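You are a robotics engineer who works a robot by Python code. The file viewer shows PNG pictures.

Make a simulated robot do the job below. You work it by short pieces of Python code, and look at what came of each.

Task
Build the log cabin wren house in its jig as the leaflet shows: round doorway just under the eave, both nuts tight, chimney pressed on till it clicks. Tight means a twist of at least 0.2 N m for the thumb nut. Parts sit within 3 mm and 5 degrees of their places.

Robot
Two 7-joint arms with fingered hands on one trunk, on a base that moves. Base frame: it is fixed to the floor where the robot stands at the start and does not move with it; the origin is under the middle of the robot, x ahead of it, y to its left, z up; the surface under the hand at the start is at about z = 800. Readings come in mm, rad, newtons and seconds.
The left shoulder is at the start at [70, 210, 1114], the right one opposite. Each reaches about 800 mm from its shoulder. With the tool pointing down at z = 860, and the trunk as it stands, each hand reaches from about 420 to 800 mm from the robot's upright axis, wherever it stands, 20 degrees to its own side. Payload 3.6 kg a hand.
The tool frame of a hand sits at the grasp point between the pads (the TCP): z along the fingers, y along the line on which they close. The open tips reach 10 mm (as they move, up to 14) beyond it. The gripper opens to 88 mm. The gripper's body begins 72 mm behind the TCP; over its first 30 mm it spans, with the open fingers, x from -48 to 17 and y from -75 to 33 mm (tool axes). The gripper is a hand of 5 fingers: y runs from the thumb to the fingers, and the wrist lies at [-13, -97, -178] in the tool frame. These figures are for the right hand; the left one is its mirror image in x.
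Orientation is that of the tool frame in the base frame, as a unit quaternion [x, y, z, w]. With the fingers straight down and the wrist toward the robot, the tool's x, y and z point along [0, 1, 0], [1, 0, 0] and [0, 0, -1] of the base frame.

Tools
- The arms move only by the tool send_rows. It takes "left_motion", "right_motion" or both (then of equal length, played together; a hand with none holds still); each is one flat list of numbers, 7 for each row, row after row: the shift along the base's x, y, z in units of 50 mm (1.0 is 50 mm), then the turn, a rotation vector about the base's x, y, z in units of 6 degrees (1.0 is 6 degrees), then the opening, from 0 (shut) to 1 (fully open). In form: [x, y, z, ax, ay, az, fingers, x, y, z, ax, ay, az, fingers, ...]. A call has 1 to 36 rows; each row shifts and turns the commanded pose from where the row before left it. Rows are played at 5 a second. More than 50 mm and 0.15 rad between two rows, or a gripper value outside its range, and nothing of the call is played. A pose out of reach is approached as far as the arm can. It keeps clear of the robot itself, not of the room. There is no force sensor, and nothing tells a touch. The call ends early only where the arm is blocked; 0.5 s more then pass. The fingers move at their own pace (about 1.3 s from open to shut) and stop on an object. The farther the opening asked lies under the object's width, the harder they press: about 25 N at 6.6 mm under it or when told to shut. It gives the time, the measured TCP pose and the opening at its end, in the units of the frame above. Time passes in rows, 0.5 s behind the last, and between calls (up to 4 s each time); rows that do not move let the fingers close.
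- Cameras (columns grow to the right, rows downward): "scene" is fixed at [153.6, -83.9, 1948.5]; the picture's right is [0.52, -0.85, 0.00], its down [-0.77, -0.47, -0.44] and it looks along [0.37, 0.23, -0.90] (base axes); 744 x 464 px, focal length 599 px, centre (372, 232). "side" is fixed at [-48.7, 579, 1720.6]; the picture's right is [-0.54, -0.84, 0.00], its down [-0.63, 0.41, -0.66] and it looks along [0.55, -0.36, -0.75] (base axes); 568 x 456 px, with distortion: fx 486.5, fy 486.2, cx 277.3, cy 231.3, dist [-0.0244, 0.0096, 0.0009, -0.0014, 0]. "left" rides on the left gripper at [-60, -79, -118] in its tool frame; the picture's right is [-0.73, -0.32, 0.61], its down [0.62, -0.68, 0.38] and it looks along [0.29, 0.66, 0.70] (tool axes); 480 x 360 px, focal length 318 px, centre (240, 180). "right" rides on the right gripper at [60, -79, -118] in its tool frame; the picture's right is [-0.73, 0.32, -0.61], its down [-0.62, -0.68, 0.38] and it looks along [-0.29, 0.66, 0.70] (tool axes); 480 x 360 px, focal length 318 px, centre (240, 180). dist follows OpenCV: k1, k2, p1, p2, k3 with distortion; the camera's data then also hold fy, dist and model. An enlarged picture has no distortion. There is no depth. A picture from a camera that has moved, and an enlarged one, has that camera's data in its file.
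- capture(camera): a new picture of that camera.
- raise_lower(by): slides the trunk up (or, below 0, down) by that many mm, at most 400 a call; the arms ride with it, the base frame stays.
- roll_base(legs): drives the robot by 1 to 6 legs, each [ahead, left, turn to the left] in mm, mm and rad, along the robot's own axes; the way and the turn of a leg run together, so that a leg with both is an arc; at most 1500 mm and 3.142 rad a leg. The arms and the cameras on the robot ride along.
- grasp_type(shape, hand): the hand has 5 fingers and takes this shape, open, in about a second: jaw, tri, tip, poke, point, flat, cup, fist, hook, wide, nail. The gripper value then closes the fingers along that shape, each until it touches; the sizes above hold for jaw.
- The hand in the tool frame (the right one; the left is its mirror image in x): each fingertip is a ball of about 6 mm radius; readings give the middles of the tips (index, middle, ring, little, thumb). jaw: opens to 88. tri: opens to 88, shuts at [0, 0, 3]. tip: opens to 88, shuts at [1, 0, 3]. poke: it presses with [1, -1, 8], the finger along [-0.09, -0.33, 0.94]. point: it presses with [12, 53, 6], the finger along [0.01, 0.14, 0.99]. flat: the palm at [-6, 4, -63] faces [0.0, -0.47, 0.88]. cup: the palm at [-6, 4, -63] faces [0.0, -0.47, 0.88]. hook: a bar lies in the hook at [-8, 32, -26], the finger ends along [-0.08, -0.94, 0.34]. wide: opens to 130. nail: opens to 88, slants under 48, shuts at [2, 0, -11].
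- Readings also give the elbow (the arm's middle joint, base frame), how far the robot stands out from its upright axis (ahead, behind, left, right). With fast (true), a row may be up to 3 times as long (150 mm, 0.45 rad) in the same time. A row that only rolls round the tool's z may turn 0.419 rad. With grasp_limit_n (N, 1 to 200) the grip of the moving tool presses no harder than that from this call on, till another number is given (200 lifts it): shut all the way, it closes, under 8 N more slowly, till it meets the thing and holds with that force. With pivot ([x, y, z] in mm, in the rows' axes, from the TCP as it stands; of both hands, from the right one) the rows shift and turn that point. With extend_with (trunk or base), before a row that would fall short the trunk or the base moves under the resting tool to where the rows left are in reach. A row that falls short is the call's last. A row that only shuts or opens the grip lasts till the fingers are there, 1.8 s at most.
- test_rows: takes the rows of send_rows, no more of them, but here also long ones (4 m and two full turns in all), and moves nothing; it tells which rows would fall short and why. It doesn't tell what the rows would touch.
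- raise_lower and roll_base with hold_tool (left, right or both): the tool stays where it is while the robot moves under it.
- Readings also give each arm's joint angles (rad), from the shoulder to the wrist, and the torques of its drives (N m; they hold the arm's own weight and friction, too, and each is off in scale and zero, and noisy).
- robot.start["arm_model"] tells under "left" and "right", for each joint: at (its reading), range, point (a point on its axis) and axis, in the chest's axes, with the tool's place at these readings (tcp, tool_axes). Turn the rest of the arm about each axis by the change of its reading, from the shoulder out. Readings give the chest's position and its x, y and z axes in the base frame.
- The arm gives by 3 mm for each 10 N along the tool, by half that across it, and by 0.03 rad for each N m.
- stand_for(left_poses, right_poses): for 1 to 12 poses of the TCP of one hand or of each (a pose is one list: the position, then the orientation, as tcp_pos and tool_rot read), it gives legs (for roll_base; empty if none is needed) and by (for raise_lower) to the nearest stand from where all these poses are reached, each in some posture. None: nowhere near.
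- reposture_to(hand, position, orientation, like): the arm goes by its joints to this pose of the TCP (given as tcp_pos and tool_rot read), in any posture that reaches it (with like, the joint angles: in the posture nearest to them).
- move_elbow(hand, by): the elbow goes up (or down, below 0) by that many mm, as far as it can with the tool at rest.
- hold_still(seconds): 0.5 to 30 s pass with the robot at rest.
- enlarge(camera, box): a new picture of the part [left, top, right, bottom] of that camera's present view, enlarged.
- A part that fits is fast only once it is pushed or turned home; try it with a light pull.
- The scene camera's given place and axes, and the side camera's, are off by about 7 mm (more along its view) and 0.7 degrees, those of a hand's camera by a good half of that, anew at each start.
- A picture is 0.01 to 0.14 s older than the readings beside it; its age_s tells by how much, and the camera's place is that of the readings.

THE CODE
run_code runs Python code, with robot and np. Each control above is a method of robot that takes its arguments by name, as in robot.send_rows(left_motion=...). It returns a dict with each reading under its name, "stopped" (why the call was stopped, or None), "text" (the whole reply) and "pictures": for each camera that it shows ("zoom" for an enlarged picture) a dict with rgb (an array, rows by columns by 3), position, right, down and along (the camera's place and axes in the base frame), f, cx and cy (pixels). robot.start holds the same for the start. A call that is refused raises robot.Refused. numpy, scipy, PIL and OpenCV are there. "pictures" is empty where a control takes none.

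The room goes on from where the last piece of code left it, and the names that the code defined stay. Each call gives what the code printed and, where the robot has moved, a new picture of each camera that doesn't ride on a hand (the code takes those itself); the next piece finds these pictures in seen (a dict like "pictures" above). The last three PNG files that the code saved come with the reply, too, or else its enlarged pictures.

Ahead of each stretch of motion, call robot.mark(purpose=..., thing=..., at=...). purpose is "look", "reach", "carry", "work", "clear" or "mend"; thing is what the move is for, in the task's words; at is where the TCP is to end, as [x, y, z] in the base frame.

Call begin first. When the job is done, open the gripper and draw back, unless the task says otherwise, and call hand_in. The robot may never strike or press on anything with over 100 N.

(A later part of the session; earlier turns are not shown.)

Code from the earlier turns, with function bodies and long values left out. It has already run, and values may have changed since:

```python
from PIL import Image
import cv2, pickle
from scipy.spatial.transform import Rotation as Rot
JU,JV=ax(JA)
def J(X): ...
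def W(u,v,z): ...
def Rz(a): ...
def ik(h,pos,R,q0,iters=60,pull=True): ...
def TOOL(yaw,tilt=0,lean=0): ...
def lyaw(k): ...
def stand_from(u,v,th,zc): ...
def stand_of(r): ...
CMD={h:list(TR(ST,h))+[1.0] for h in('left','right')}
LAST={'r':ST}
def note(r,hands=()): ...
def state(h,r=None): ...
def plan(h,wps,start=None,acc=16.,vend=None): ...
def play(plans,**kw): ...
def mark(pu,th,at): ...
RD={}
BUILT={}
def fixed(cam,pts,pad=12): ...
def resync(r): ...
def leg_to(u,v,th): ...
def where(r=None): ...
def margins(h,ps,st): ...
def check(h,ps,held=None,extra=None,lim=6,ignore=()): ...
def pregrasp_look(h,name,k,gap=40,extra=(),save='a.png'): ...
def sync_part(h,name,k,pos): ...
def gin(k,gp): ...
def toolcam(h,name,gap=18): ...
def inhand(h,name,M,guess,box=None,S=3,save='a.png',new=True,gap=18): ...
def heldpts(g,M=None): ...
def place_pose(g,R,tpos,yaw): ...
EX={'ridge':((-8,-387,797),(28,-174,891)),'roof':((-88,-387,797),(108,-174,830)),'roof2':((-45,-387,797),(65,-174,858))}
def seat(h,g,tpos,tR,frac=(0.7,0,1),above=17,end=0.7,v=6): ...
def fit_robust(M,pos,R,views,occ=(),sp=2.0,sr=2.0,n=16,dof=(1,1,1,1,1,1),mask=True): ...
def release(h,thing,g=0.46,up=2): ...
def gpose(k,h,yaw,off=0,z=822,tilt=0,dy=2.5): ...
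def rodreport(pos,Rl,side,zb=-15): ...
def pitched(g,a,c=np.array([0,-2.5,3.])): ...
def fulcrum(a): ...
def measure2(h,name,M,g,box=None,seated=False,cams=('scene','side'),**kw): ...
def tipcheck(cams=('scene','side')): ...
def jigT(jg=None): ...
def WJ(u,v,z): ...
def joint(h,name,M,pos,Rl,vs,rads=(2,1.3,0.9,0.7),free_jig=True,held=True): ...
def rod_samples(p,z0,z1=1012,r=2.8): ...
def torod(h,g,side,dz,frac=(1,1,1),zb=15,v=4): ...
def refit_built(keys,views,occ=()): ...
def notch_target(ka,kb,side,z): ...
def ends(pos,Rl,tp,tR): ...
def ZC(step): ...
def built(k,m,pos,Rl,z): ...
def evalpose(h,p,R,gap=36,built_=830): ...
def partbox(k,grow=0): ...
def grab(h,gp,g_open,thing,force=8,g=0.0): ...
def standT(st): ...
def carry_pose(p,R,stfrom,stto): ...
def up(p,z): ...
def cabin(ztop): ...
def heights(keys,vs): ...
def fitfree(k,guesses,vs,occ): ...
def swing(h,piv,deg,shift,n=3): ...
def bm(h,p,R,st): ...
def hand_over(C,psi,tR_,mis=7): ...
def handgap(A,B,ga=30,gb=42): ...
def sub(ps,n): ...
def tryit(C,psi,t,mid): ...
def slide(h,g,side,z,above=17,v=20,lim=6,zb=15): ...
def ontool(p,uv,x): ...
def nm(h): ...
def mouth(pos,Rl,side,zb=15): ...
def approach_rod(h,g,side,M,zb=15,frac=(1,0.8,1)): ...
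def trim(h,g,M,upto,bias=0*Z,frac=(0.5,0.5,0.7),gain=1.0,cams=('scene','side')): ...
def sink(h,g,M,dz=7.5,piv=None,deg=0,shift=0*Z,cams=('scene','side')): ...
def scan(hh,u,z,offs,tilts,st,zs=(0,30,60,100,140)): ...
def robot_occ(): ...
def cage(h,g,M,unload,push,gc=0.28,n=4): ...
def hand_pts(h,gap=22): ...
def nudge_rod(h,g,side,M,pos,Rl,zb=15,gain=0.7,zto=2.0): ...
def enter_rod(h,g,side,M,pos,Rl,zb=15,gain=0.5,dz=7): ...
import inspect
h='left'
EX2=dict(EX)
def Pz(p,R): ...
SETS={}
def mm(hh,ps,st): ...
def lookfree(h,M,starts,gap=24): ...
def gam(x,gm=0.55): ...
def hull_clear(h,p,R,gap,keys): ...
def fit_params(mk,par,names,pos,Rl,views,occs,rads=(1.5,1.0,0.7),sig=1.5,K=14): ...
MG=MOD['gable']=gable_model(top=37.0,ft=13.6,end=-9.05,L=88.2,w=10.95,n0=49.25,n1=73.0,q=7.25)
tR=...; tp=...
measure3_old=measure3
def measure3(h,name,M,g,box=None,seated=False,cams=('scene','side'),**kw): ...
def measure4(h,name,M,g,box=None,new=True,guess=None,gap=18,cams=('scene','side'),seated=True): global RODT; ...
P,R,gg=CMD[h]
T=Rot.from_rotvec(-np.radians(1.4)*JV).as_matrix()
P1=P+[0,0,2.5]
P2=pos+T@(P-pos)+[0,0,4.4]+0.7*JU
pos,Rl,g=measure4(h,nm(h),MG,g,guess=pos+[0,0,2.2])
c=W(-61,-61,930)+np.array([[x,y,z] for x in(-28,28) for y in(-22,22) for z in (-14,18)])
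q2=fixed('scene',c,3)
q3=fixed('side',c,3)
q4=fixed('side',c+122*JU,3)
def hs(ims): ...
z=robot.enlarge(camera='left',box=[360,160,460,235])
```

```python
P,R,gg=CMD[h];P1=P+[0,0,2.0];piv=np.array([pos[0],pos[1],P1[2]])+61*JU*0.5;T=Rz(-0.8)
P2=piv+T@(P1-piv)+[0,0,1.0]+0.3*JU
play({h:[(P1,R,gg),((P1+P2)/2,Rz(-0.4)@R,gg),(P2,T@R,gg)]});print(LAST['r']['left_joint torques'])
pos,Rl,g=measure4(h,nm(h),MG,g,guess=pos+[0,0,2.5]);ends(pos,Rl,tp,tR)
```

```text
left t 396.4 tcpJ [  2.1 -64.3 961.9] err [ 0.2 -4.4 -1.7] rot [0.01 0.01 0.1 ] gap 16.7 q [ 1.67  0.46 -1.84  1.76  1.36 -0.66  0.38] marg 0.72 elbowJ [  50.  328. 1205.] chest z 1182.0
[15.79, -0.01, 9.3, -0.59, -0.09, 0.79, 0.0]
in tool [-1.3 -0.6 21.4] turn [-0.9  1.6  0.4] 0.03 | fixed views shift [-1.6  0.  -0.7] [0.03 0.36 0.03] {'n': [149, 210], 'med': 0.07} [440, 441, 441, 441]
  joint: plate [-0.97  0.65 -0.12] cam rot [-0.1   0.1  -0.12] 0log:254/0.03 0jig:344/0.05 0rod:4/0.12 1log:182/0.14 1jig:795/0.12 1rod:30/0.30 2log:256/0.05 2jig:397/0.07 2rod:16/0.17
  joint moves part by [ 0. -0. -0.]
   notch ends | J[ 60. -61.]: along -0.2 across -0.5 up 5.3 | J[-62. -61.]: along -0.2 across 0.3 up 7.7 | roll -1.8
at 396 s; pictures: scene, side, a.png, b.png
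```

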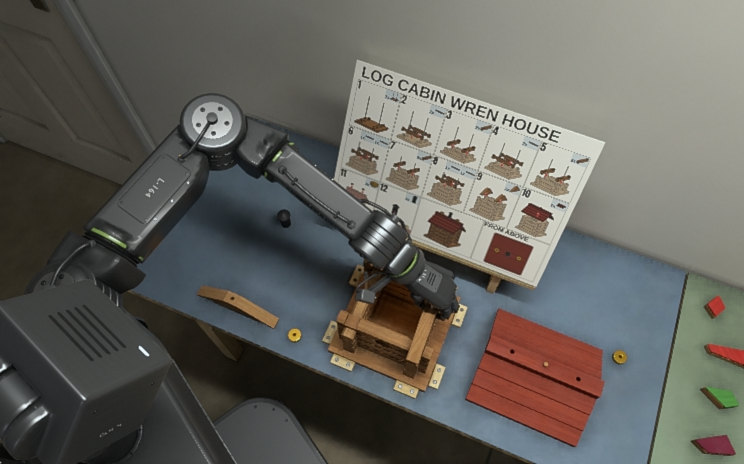

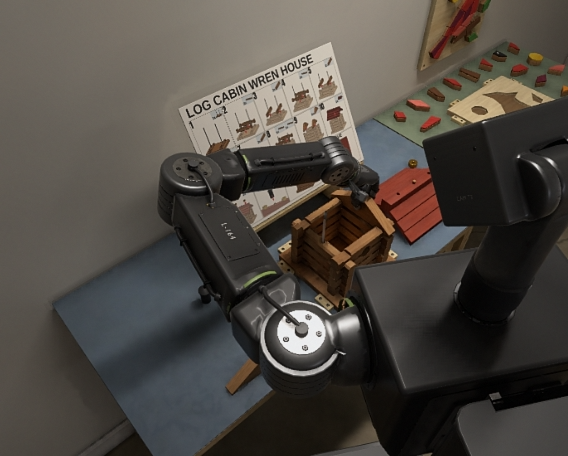

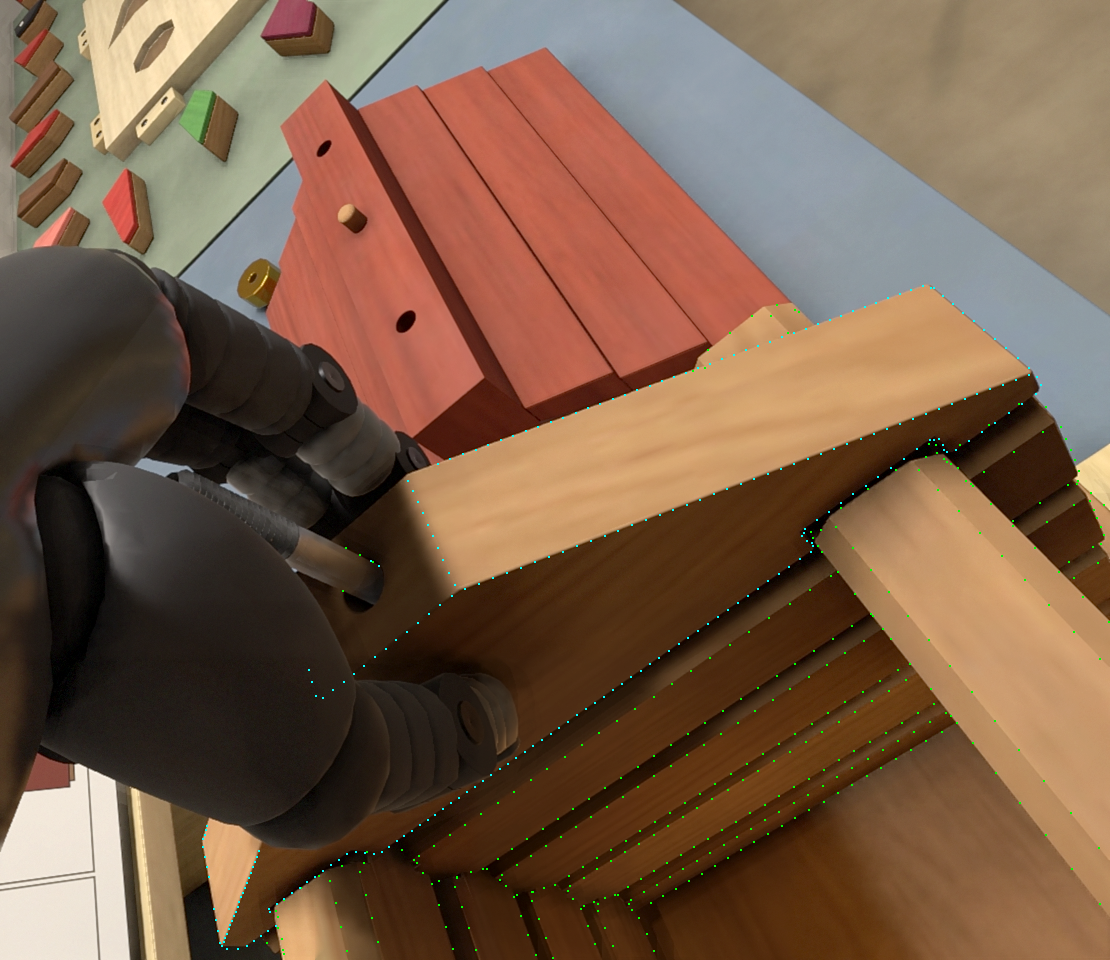

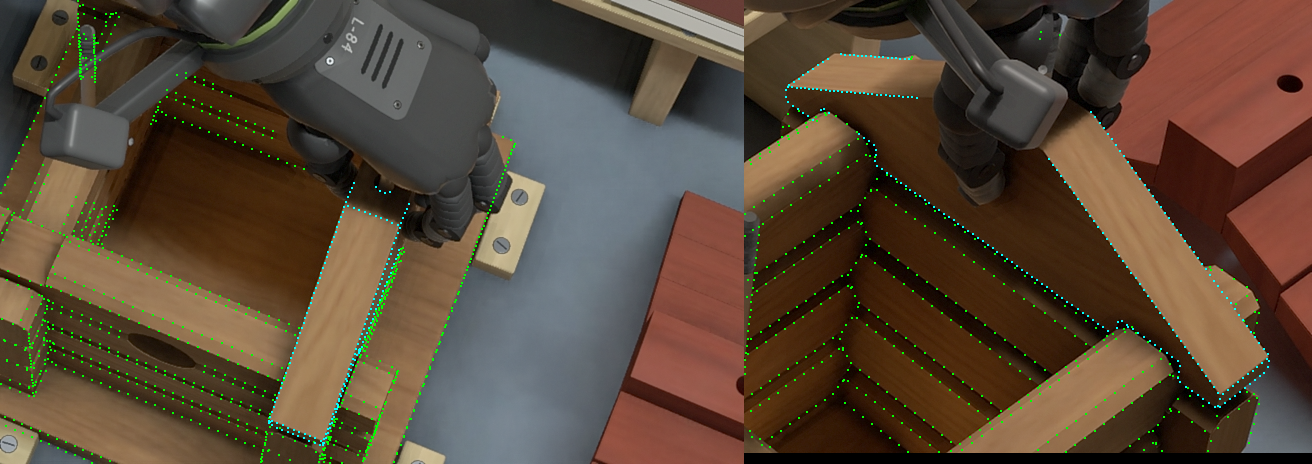

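```python
pos,Rl,g=sink(h,g,MG,dz=4.0)
```

```text
left t 397.3 tcpJ [  3.4 -63.4 957.8] err [ 3.5 -2.5 -0.4] rot [0.02 0.12 0.09] gap 16.7 q [ 1.66  0.45 -1.85  1.75  1.35 -0.65  0.38] marg 0.72 elbowJ [  48.  326. 1202.] chest z 1182.0
in tool [-1.2 -0.9 21.3] turn [0.3 0.7 0. ] 0.033 | fixed views shift [ 0.9 -0.1  1.3] [-0.12  0.14 -0.07] {'n': [136, 183], 'med': 0.078} [382, 382, 383, 383]
  joint: plate [-0.8   0.62 -0.09] cam rot [ 0.03  0.12 -0.03] 0log:238/0.04 0jig:340/0.05 0rod:4/0.08 1log:167/0.16 1jig:761/0.13 1rod:38/0.14 2log:227/0.05 2jig:389/0.13 2rod:15/0.24
  joint moves part by [0. 0. 0.]
   notch ends | J[ 60. -61.]: along 0.8 across -0.7 up 3.2 | J[-62. -61.]: along 0.8 across 0.1 up 4.5 | roll -1.5
at 397 s; pictures: scene, side, a.png, b.png
```

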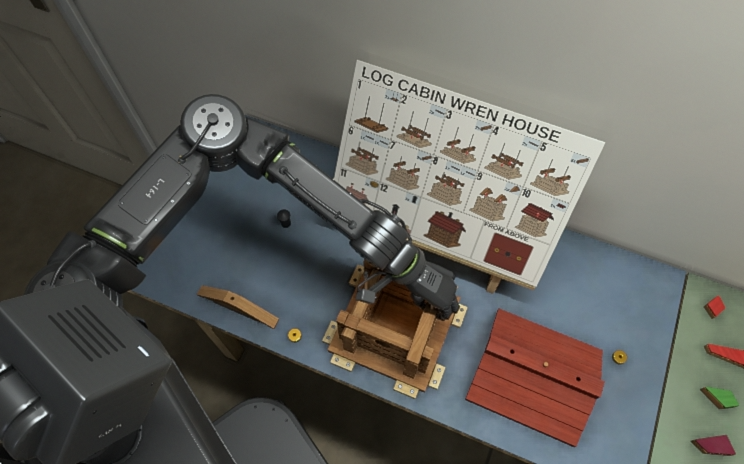

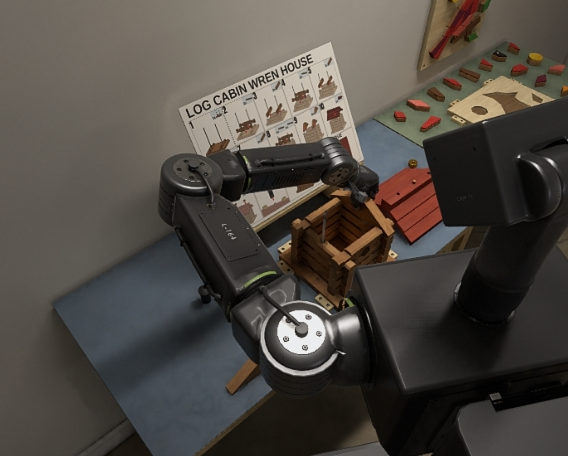

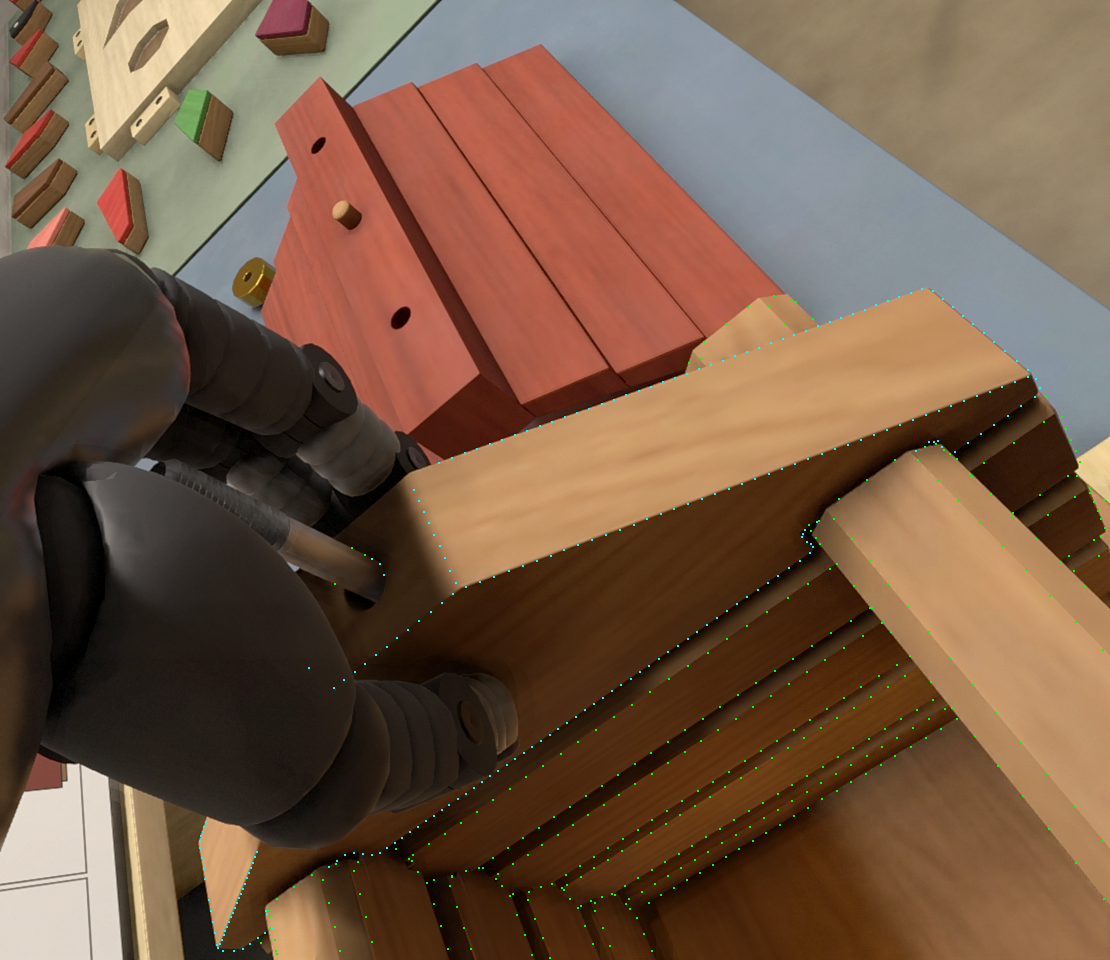

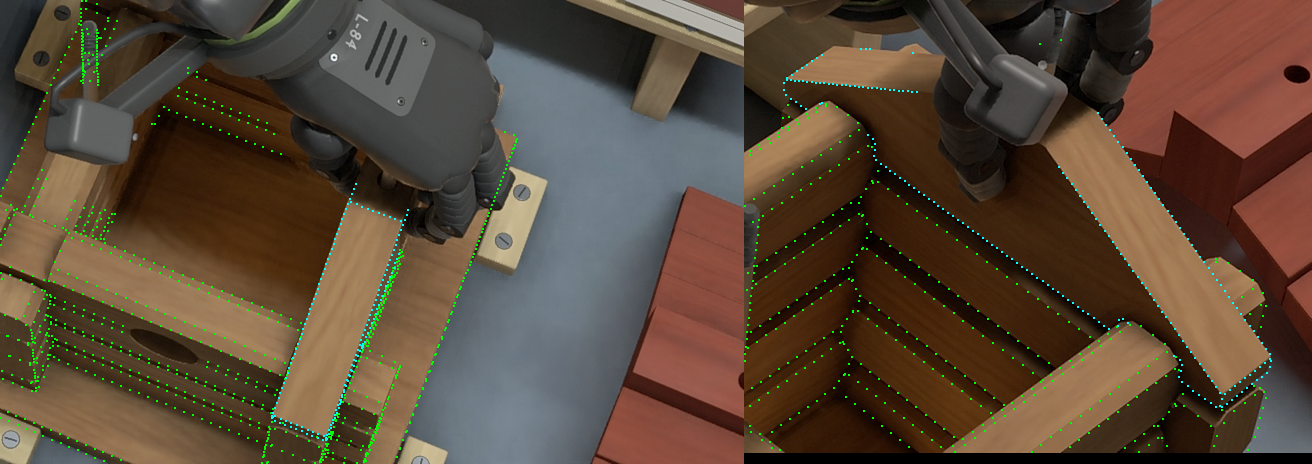

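```python
built('G1','gable',pos,Rl,ZC(9))
gp2=gpose('G2','left',90+lyaw('G2'),off=1,z=841,tilt=0)
SET2={'pickG2':('left',[Pz(gp2[0]+[0,0,45],gp2[1]),Pz(*gp2),Pz(gp2[0]+[0,0,80],gp2[1])]),
 'putL':('left',SETS['putL']),
 'pickRoof':('right',[Pz(W(10,-280,868),TOOL(-1,0)),Pz(W(10,-280,930),TOOL(-1,0))]),
 'putRoof':('right',[Pz(W(0,0,1110),TOOL(0,0)),Pz(W(0,0,992),TOOL(0,0))]),
 'roofL':('left',[Pz(W(0,0,1110),TOOL(0,0)),Pz(W(0,0,992),TOOL(0,0))])}
def yawrange(hh,p,st,lim=0.12,tilt=0,ys=np.arange(-170,171,10)):
    ok=[y for y in ys if mm(hh,[Pz(p,TOOL(y,tilt))],st)>lim];return (int(min(ok)),int(max(ok)),len(ok)) if ok else None
import time;t0=time.time()
for zc in (1183,1280):
  for u in (-450,-500,-550,-600):
    for v,th in ((100,-10),(50,0),(0,0),(0,10),(-60,10),(-60,0)):
        s_=stand_from(u,v,th,zc);print((u,v,th,zc),' '.join('%s %.2f'%(k,mm(hh,ps_,s_)) for k,(hh,ps_) in SET2.items()))
print(time.time()-t0)
```

```text
(-450, 100, -10, 1183) pickG2 -0.19 putL 0.58 pickRoof 0.56 putRoof 0.38 roofL 0.33
(-450, 50, 0, 1183) pickG2 -0.05 putL 0.55 pickRoof 0.35 putRoof 0.29 roofL 0.36
(-450, 0, 0, 1183) pickG2 0.01 putL 0.48 pickRoof 0.28 putRoof 0.35 roofL 0.35
(-450, 0, 10, 1183) pickG2 0.12 putL 0.44 pickRoof 0.17 putRoof 0.26 roofL 0.40
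(-450, -60, 10, 1183) pickG2 0.22 putL 0.38 pickRoof 0.12 putRoof 0.28 roofL 0.37
(-450, -60, 0, 1183) pickG2 0.13 putL 0.42 pickRoof 0.24 putRoof 0.37 roofL 0.29
(-500, 100, -10, 1183) pickG2 -0.03 putL 0.56 pickRoof 0.64 putRoof 0.40 roofL 0.32
(-500, 50, 0, 1183) pickG2 0.11 putL 0.47 pickRoof 0.51 putRoof 0.37 roofL 0.39
(-500, 0, 0, 1183) pickG2 0.17 putL 0.42 pickRoof 0.47 putRoof 0.34 roofL 0.34
(-500, 0, 10, 1183) pickG2 0.29 putL 0.38 pickRoof 0.35 putRoof 0.28 roofL 0.41
(-500, -60, 10, 1183) pickG2 0.38 putL 0.34 pickRoof 0.30 putRoof 0.33 roofL 0.43
(-500, -60, 0, 1183) pickG2 0.28 putL 0.36 pickRoof 0.37 putRoof 0.38 roofL 0.35
(-550, 100, -10, 1183) pickG2 0.14 putL 0.47 pickRoof 0.67 putRoof 0.43 roofL 0.34
(-550, 50, 0, 1183) pickG2 0.29 putL 0.40 pickRoof 0.60 putRoof 0.35 roofL 0.37
(-550, 0, 0, 1183) pickG2 0.34 putL 0.36 pickRoof 0.52 putRoof 0.40 roofL 0.40
(-550, 0, 10, 1183) pickG2 0.47 putL 0.27 pickRoof 0.46 putRoof 0.30 roofL 0.41
(-550, -60, 10, 1183) pickG2 0.56 putL 0.22 pickRoof 0.41 putRoof 0.31 roofL 0.45
(-550, -60, 0, 1183) pickG2 0.45 putL 0.31 pickRoof 0.45 putRoof 0.38 roofL 0.36
(-600, 100, -10, 1183) pickG2 0.33 putL 0.38 pickRoof 0.69 putRoof 0.45 roofL 0.32
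(-600, 50, 0, 1183) pickG2 0.48 putL 0.25 pickRoof 0.63 putRoof 0.39 roofL 0.38
(-600, 0, 0, 1183) pickG2 0.53 putL 0.22 pickRoof 0.57 putRoof 0.40 roofL 0.40
(-600, 0, 10, 1183) pickG2 0.58 putL 0.06 pickRoof 0.56 putRoof 0.33 roofL 0.36
(-600, -60, 10, 1183) pickG2 0.65 putL 0.02 pickRoof 0.47 putRoof 0.36 roofL 0.43
(-600, -60, 0, 1183) pickG2 0.57 putL 0.17 pickRoof 0.51 putRoof 0.37 roofL 0.40
(-450, 100, -10, 1280) pickG2 0.02 putL 0.58 pickRoof 0.69 putRoof 0.33 roofL 0.28
(-450, 50, 0, 1280) pickG2 0.14 putL 0.67 pickRoof 0.49 putRoof 0.26 roofL 0.29
(-450, 0, 0, 1280) pickG2 0.19 putL 0.63 pickRoof 0.43 putRoof 0.27 roofL 0.27
(-450, 0, 10, 1280) pickG2 0.29 putL 0.58 pickRoof 0.32 putRoof 0.20 roofL 0.34
(-450, -60, 10, 1280) pickG2 0.38 putL 0.52 pickRoof 0.28 putRoof 0.24 roofL 0.32
(-450, -60, 0, 1280) pickG2 0.30 putL 0.57 pickRoof 0.39 putRoof 0.30 roofL 0.25
(-500, 100, -10, 1280) pickG2 0.16 putL 0.66 pickRoof 0.77 putRoof 0.41 roofL 0.28
(-500, 50, 0, 1280) pickG2 0.28 putL 0.59 pickRoof 0.67 putRoof 0.32 roofL 0.35
(-500, 0, 0, 1280) pickG2 0.33 putL 0.56 pickRoof 0.58 putRoof 0.33 roofL 0.33
(-500, 0, 10, 1280) pickG2 0.44 putL 0.49 pickRoof 0.49 putRoof 0.25 roofL 0.38
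(-500, -60, 10, 1280) pickG2 0.53 putL 0.43 pickRoof 0.44 putRoof 0.28 roofL 0.39
(-500, -60, 0, 1280) pickG2 0.44 putL 0.49 pickRoof 0.46 putRoof 0.34 roofL 0.33
(-550, 100, -10, 1280) pickG2 0.31 putL 0.58 pickRoof 0.77 putRoof 0.43 roofL 0.35
(-550, 50, 0, 1280) pickG2 0.45 putL 0.49 pickRoof 0.72 putRoof 0.39 roofL 0.37
(-550, 0, 0, 1280) pickG2 0.50 putL 0.46 pickRoof 0.64 putRoof 0.38 roofL 0.38
(-550, 0, 10, 1280) pickG2 0.62 putL 0.38 pickRoof 0.62 putRoof 0.32 roofL 0.40
(-550, -60, 10, 1280) pickG2 0.71 putL 0.36 pickRoof 0.51 putRoof 0.32 roofL 0.45
(-550, -60, 0, 1280) pickG2 0.59 putL 0.40 pickRoof 0.54 putRoof 0.37 roofL 0.37
(-600, 100, -10, 1280) pickG2 0.46 putL 0.48 pickRoof 0.71 putRoof 0.48 roofL 0.34
(-600, 50, 0, 1280) pickG2 0.58 putL 0.37 pickRoof 0.77 putRoof 0.40 roofL 0.40
(-600, 0, 0, 1280) pickG2 0.67 putL 0.36 pickRoof 0.70 putRoof 0.44 roofL 0.44
(-600, 0, 10, 1280) pickG2 0.70 putL -1.00 pickRoof 0.68 putRoof 0.35 roofL 0.38
(-600, -60, 10, 1280) pickG2 0.77 putL -1.00 pickRoof 0.59 putRoof 0.36 roofL 0.46
(-600, -60, 0, 1280) pickG2 0.77 putL 0.31 pickRoof 0.62 putRoof 0.40 roofL 0.41
6.739654541015625
at 397 s; pictures: none, as the robot has not moved
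```

```python
def yr(hh,p,st,lim=0.1,tilt=0):
    ys=np.arange(-180,181,10);m=np.array([mm(hh,[Pz(p,TOOL(y,tilt))],st) for y in ys]);ok=ys[m>lim]
    if not len(ok): return 'none'
    runs=np.split(ok,np.where(np.diff(ok)>10)[0]+1);return ','.join('%d..%d'%(r_[0],r_[-1]) for r_ in runs)
for stj in [(-540,0,0,1183),(-540,0,0,1280),(-500,0,0,1183),(-500,0,0,1280),(-500,0,0,1380),(-460,0,0,1280)]:
    s_=stand_from(*stj);print(stj)
    print('  nut1',yr('left',W(-98,173,808),s_),'| nut2',yr('right',W(105,-420,808),s_),'| chim',yr('left',W(120,301,820),s_))
    print('  L@Lrod',yr('left',W(0,61,1015),s_),'| L@Rrod',yr('left',W(0,-61,1015),s_),'| R@Rrod',yr('right',W(0,-61,1015),s_),'| R@Lrod',yr('right',W(0,61,1015),s_),'| L@peg',yr('left',W(0,0,1030),s_))
```

```text
(-540, 0, 0, 1183)
  nut1 -170..30 | nut2 -80..20 | chim -50..80
  L@Lrod -120..50 | L@Rrod -120..40 | R@Rrod -50..120 | R@Lrod -40..120 | L@peg -120..50
(-540, 0, 0, 1280)
  nut1 -180..60,180..180 | nut2 -40..-10 | chim -20..50
  L@Lrod -130..60 | L@Rrod -120..40 | R@Rrod -60..130 | R@Lrod -40..120 | L@peg -130..60
(-500, 0, 0, 1183)
  nut1 -180..10,160..180 | nut2 -100..50 | chim -70..90
  L@Lrod -130..70 | L@Rrod -130..40 | R@Rrod -70..130 | R@Lrod -40..130 | L@peg -130..60
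(-500, 0, 0, 1280)
  nut1 -180..20,140..180 | nut2 -80..20 | chim -50..80
  L@Lrod -140..70 | L@Rrod -140..40 | R@Rrod -70..140 | R@Lrod -40..140 | L@peg -140..60
(-500, 0, 0, 1380)
  nut1 -180..60,170..180 | nut2 none | chim 20..20
  L@Lrod -140..60 | L@Rrod -140..40 | R@Rrod -60..140 | R@Lrod -40..140 | L@peg -140..60
(-460, 0, 0, 1280)
  nut1 -180..10,120..180 | nut2 -100..40 | chim -70..100
  L@Lrod -150..80 | L@Rrod -150..40 | R@Rrod -80..150 | R@Lrod -40..150 | L@peg -150..60
at 397 s; pictures: none, as the robot has not moved
```

```python
print(J(np.zeros(3)))
P,R,_=CMD[h]
ps=[(P,R,0.46)]+plan(h,[dict(p=up(P,1062),v=30)],start=[P,R,0.46],acc=10)
stA=stand_of(LAST['r']);stB=stand_from(-522,0,0,stA[3])
for hh,(p_,R_) in (('left',(up(P,1062),R)),('right',CMD['right'][:2])):
    for f in (0.33,0.66,1):
        sm=tuple(np.array(stA)*(1-f)+np.array(stB)*f);print(hh,f,J(carry_pose(p_,R_,stA,sm)[0]).round(0))
leg=leg_to(-522,0,0);print(leg)
if check(h,ps,extra=EX,lim=3):
    mark('clear','first gable',up(P,1062));play({h:ps})
    heights(['G1','A','G'],cabin(975))
```

```text
[-490.43     6.011    0.   ]
left 0.33 [  10.  -59. 1062.]
left 0.66 [   5.  -51. 1062.]
left 1 [ -15.  -38. 1062.]
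right 0.33 [-294. -347.  996.]
right 0.66 [-245. -387.  996.]
right 1 [-202. -413.  996.]
[-41.8136937421916, -251.71351314747974, 0.5251694295168304]
8 rows; every row is in reach ; near {'rodR': (8, 'palm')} margin 0.6
left t 400.3 tcpJ [   4.   -62.5 1060.4] err [ 2.8 -1.6 -1.6] rot [ 0.13 -0.01 -0.02] gap 39.8 q [ 1.8   0.48 -1.72  1.75  1.57 -0.82  0.28] marg 0.60 elbowJ [  45.  339. 1246.] chest z 1186.9
   G1 free fit [  0.4 -61.9 935.5] turn [0.11 0.08 0.08] {'n': [331, 440], 'med': 0.095}
   A free fit [ 61.1  -0.5 919.6] turn [ 0.1  -0.99  0.47] {'n': [247, 545], 'med': 0.189}
   G free fit [-61.4  -0.7 920. ] turn [-0.01 -0.19  0.2 ] {'n': [658, 563], 'med': 0.162}
at 400 s; pictures: scene, side, 2458_zoom.png, 2459_zoom.png
```

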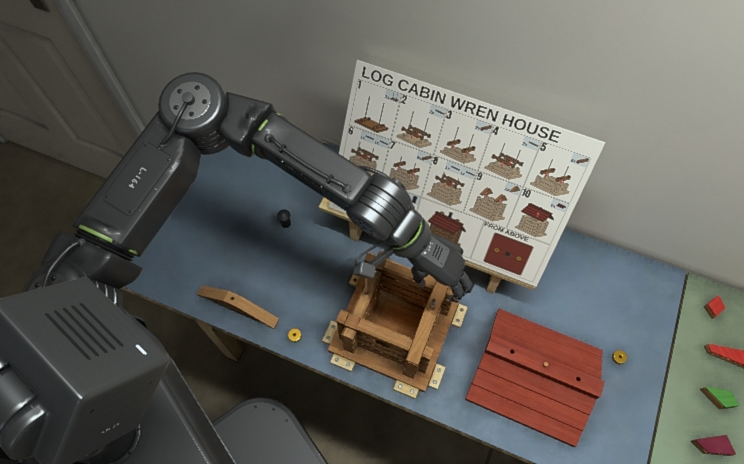

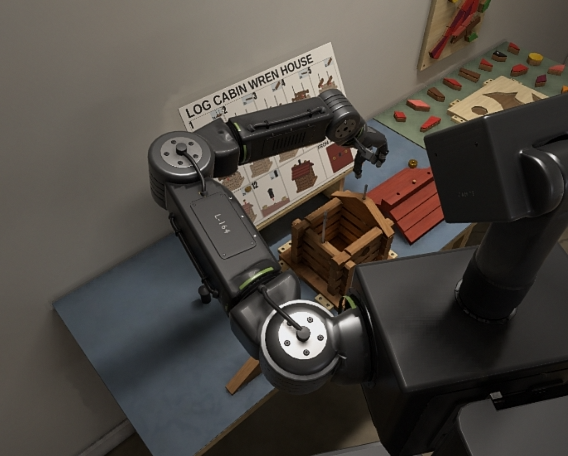

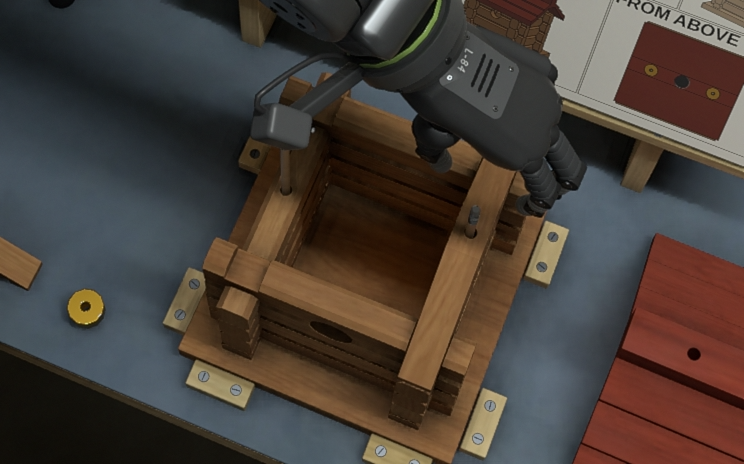

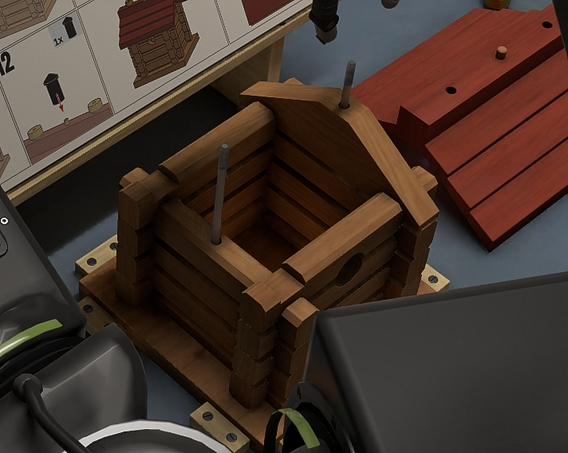

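```python
refit_built(['G1','A','G'],cabin(975))
mark('reach','second gable',gp2[0]+[0,0,40])
r=note(robot.roll_base(legs=[leg]));resync(r);where(r);state('left');state('right')
```

```text
G1 lies at [  0.8 -62.6 934.4] yaw -0.17 {'n': [399, 439], 'med': 0.338}
   A lies at [ 61.   -0.6 919.4] yaw 0.37 {'n': [407, 543], 'med': 0.245}
   G lies at [-61.2  -1.  919.4] yaw 0.13 {'n': [651, 557], 'med': 0.181}
base J [-530.   -7.    0.] -0.1 chest z 1186.3 [565.0, 267.0, 386.0, 570.0]
left t 402.7 tcpJ [ -13.1  -47.4 1060.4] err [0. 0. 0.] rot [0. 0. 0.] gap 39.8 q [ 1.8   0.48 -1.71  1.75  1.57 -0.82  0.29] marg 0.60 elbowJ [-176.  319. 1249.] chest z 1186.3
right t 402.7 tcpJ [-205.5 -424.9  994.3] err [0. 0. 0.] rot [0. 0. 0.] gap 55.6 q [-0.89  1.02  1.11  2.09  1.86 -1.34 -0.79] marg 0.08 elbowJ [-557. -489. 1093.] chest z 1186.3
at 403 s; pictures: scene, side, 2461_zoom.png, 2462_zoom.png
```

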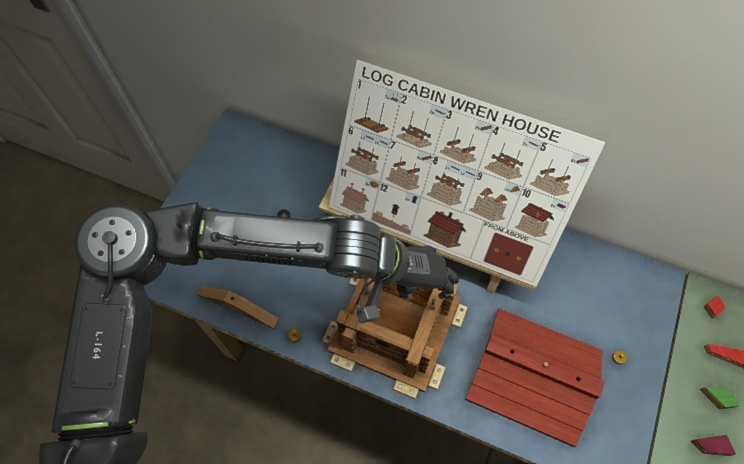

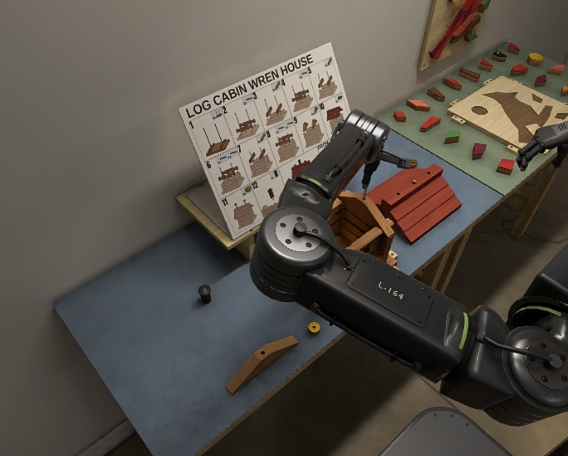

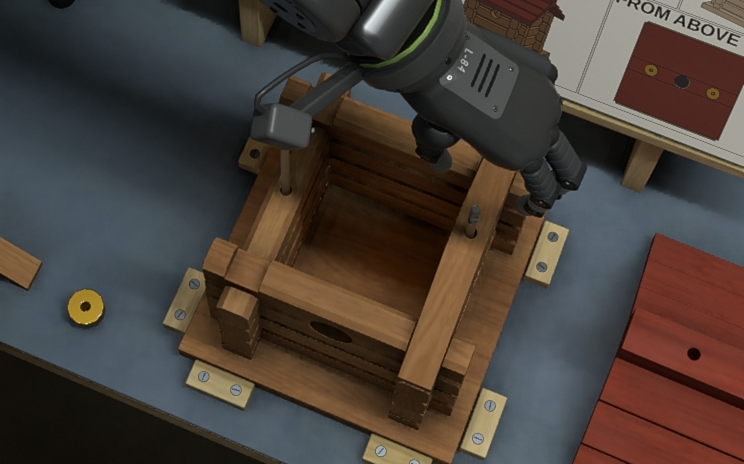

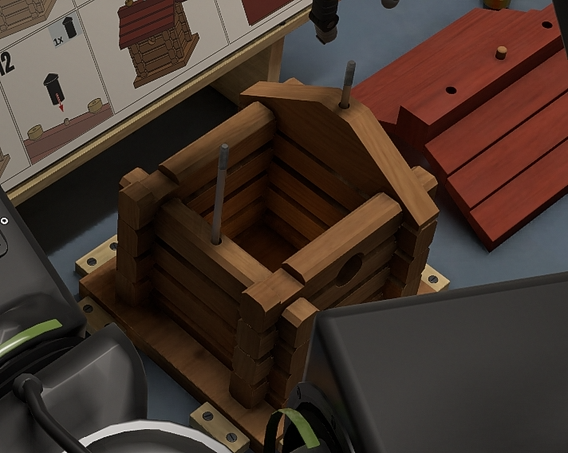

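```python
for k,dz in dict(G1=1.0,A=0.5,G=0.55,C=0.5,E=0.45,D=0.45,B=0.45,L=0.4,F=0.4,K=0.3,M=0.3,N=0.2,I=0.2).items():
    M_,a_,R_=BUILT[k];BUILT[k]=(M_,a_+[0,0,dz],R_)
BUILT['G1']=(MG,jigT()[0].T@(W(0.4,-61.9,935.45)-jigT()[1]),BUILT['G1'][2])
gp=gpose('G2',h,90+lyaw('G2'),off=1,z=841.5,tilt=-1,dy=1.0);pre=gp[0]+[0,0,38]
P,R,_=CMD[h]
EX3=dict(EX2);EX3['cabin']=((-88,-88,797),(88,88,972))
ps=plan(h,[dict(p=W(-35,150,1052),R=TOOL(-35,0),b=70),dict(p=pre+[0,0,40]-12*JV,R=gp[1],g=0.48,b=35),dict(p=pre,v=22)])
ok=check(h,ps+plan(h,[dict(p=gp[0])],start=list(ps[-1])),extra=EX3,lim=10)
if ok:
    mark('reach','second gable',pre);play({h:ps})
    n_=nm(h);posG,RG=pregrasp_look(h,n_,'G2',gap=41)
    refit_built(['G1','A','G','E'],cabin(975))
```

```text
18 rows; every row is in reach ; near {'rodL': (36, 'fing')} margin 0.25
left t 406.7 tcpJ [-85.4 306.2 881.8] err [ 1.8 -0.6  2.3] rot [ 0.06 -0.03 -0.12] gap 40.4 q [ 1.56  1.4  -2.02  2.2   0.67 -0.85  1.16] marg 0.31 elbowJ [-379.  501. 1172.] chest z 1186.6
G2 seen off map by [ 0.4 -0.6  0.9] yaw 0.03 {'n': [326], 'med': 0.05} cam in tool [ -60.3  -76.3 -122.5]
   G1 lies at [  0.4 -62.  935.4] yaw 0.14 {'n': [486, 439], 'med': 0.135}
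   A lies at [ 60.7  -0.3 919.9] yaw 0.3 {'n': [630, 541], 'med': 0.22}
   G lies at [-61.4  -0.7 920. ] yaw 0.15 {'n': [654, 552], 'med': 0.155}
   E lies at [ -0.7  60.6 904.9] yaw 0.4 {'n': [521, 506], 'med': 0.115}
at 407 s; pictures: scene, side, a.png
```

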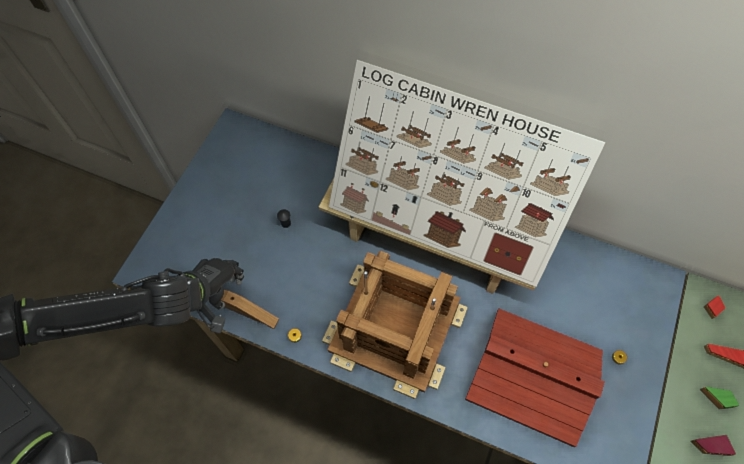

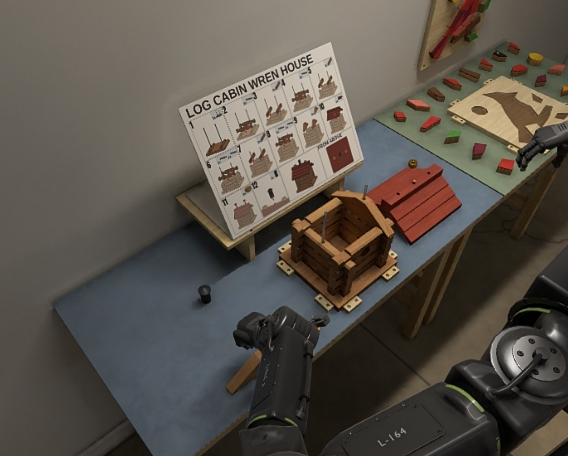

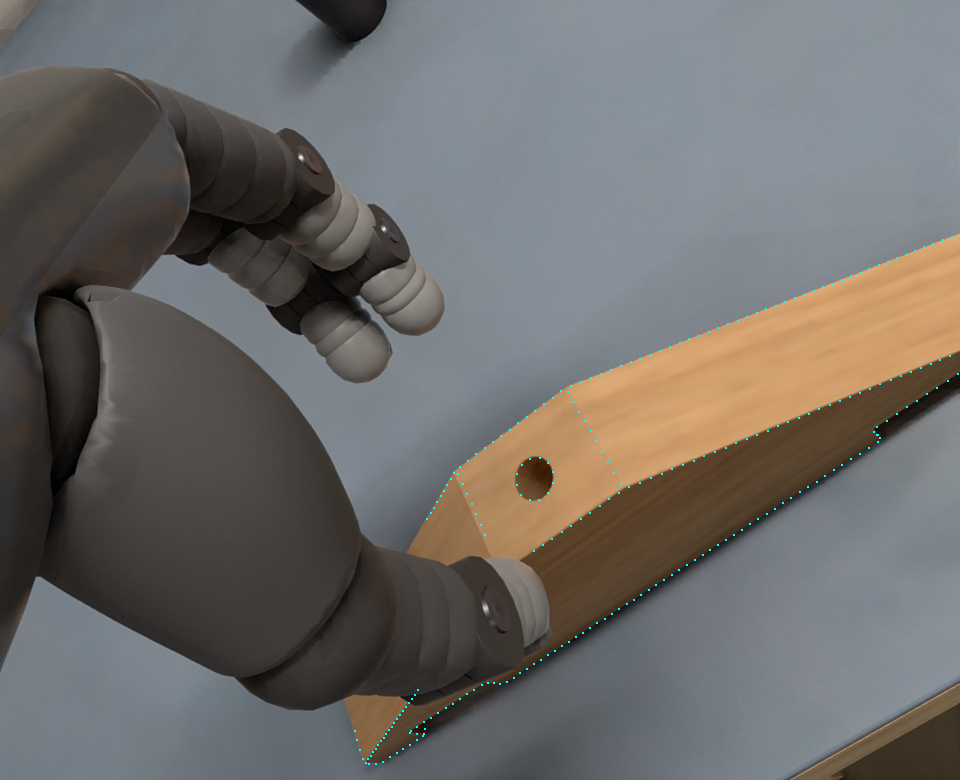

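```python
sync_part(h,n_,'G2',posG)
ps=plan(h,[dict(p=gp[0]+[0,0,22],b=8,v=14),dict(p=gp[0],v=14)],acc=10)
if check(h,ps,extra=EX):
    r=grab(h,gp,0.48,'second gable')
    g=inhand(h,nm(h),MG,gin('G2',gp),box=[110,40,480,360])
```

```text
tcp in map vs cmd [-0.8 -0.7  2.6]
5 rows; every row is in reach ; near {} margin 0.32
left t 409.6 tcpJ [-86.6 306.4 840.1] err [ 0.6 -0.4 -1.4] rot [ 0.06 -0.03 -0.12] gap 16.7 q [ 1.5   1.34 -2.1   2.13  0.51 -0.77  1.3 ] marg 0.39 elbowJ [-362.  500. 1165.] chest z 1187.7
[[-8.0, 13.0, 2.6], [6.8, 12.8, 3.2], [21.1, -5.9, -48.5], [30.7, -6.5, -53.7], [-0.3, -17.7, 3.0]]
in tool [-1.1 -0.9 29. ] turn vs guess (tool axes) [1.  0.1 0.8] {'n': [333], 'med': 0.021, 'scores': [280, 280, 280, 280]}
at 410 s; pictures: scene, side, a.png
```

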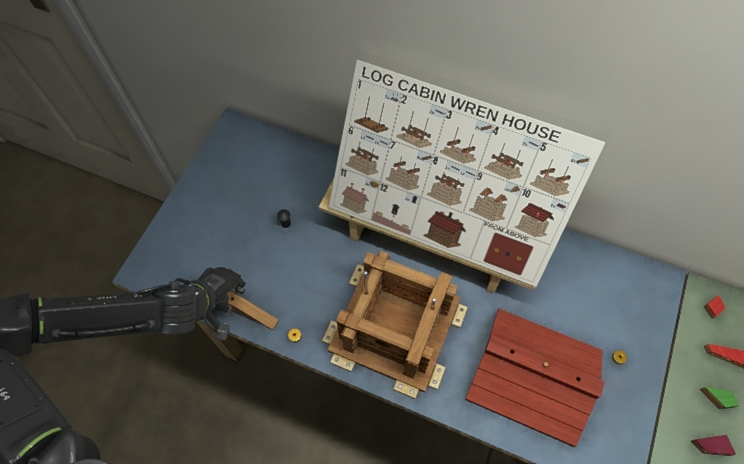

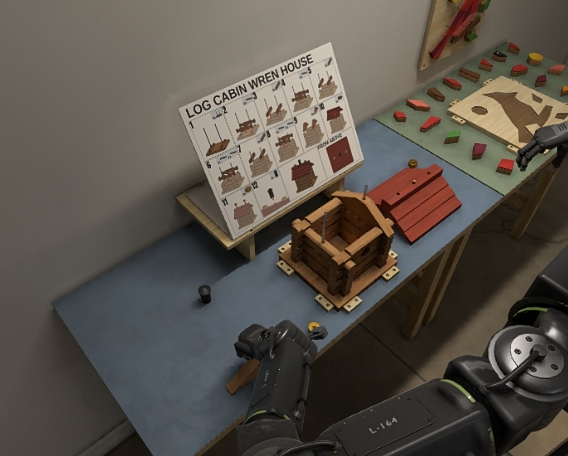

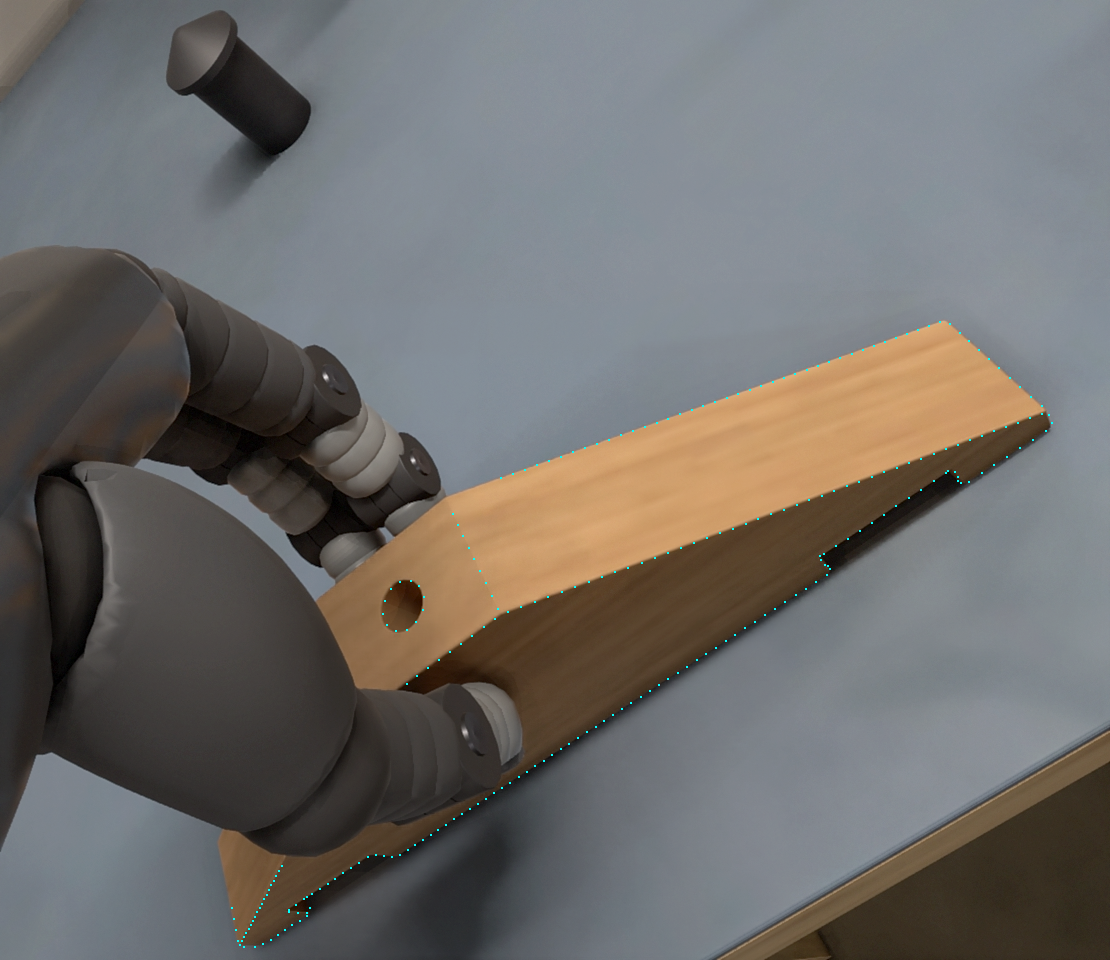

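```python
P,R,_=CMD[h]
CMD[h][1]=Rz(-89)@R;p,R2=torod(h,g,'L',22);CMD[h][1]=R
print(J(p),np.degrees(Rot.from_matrix(R2@TOOL(-90).T).as_rotvec()).round(1))
ps=plan(h,[dict(p=P+[0,0,70]+8*JU,b=45,v=28),dict(p=W(-30,235,1040),R=TOOL(-45,0),b=70),dict(p=p+[0,0,22]+25*JV,R=R2,b=22),dict(p=p,v=14)])
ok=check(h,ps,held=heldpts(g,MG),extra=EX3,lim=10)
if ok:
    mark('carry','second gable',p);play({h:ps})
    pos,Rl,g=measure3_old(h,nm(h),MG,g);rodreport(pos,Rl,'L',-15)
```

```text
[   0.498   60.888 1079.675] [0.  0.1 0.7]
18 rows; every row is in reach ; near {'rodL_log': (22, 'log')} margin 0.26
left t 414.5 tcpJ [   1.9   61.9 1077.2] err [ 1.4  1.  -2.5] rot [-0.25  0.11  0.35] gap 15.6 q [ 1.78  0.64 -1.66  1.52  2.17 -1.12 -0.77] marg 0.29 elbowJ [-194.  365. 1237.] chest z 1184.7
locate L112 shiftJ [-2.8  1.1  1.2] rot cam [-0.02  0.   -0.  ] n [1758, 43] screws 0 med 0.12
in tool [-1.5 -1.3 29. ] turn [ 0.6 -2.1 -1.6] {'n': [344], 'med': 0.033, 'scores': [285, 285, 285, 285]} | tcp in map vs cmd [-0.3  1.7 -1.1]
  joint: plate [-0.84  0.64 -0.13] cam rot [0.05 0.   0.08] 0log:254/0.04 0jig:867/0.07 0rod:41/0.18 1log:182/0.08 1jig:744/0.09 1rod:34/0.25 2log:238/0.07 2jig:317/0.09 2rod:49/0.20
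  joint moves log by [-0.8  0.8  0.1]
hole mouth off rod tip [-2.   3.1 21. ] hole axis lean u,v (deg) [ 2.  -0.5] yaw 1.5
at 414 s; pictures: scene, side, a.png, b.png
```

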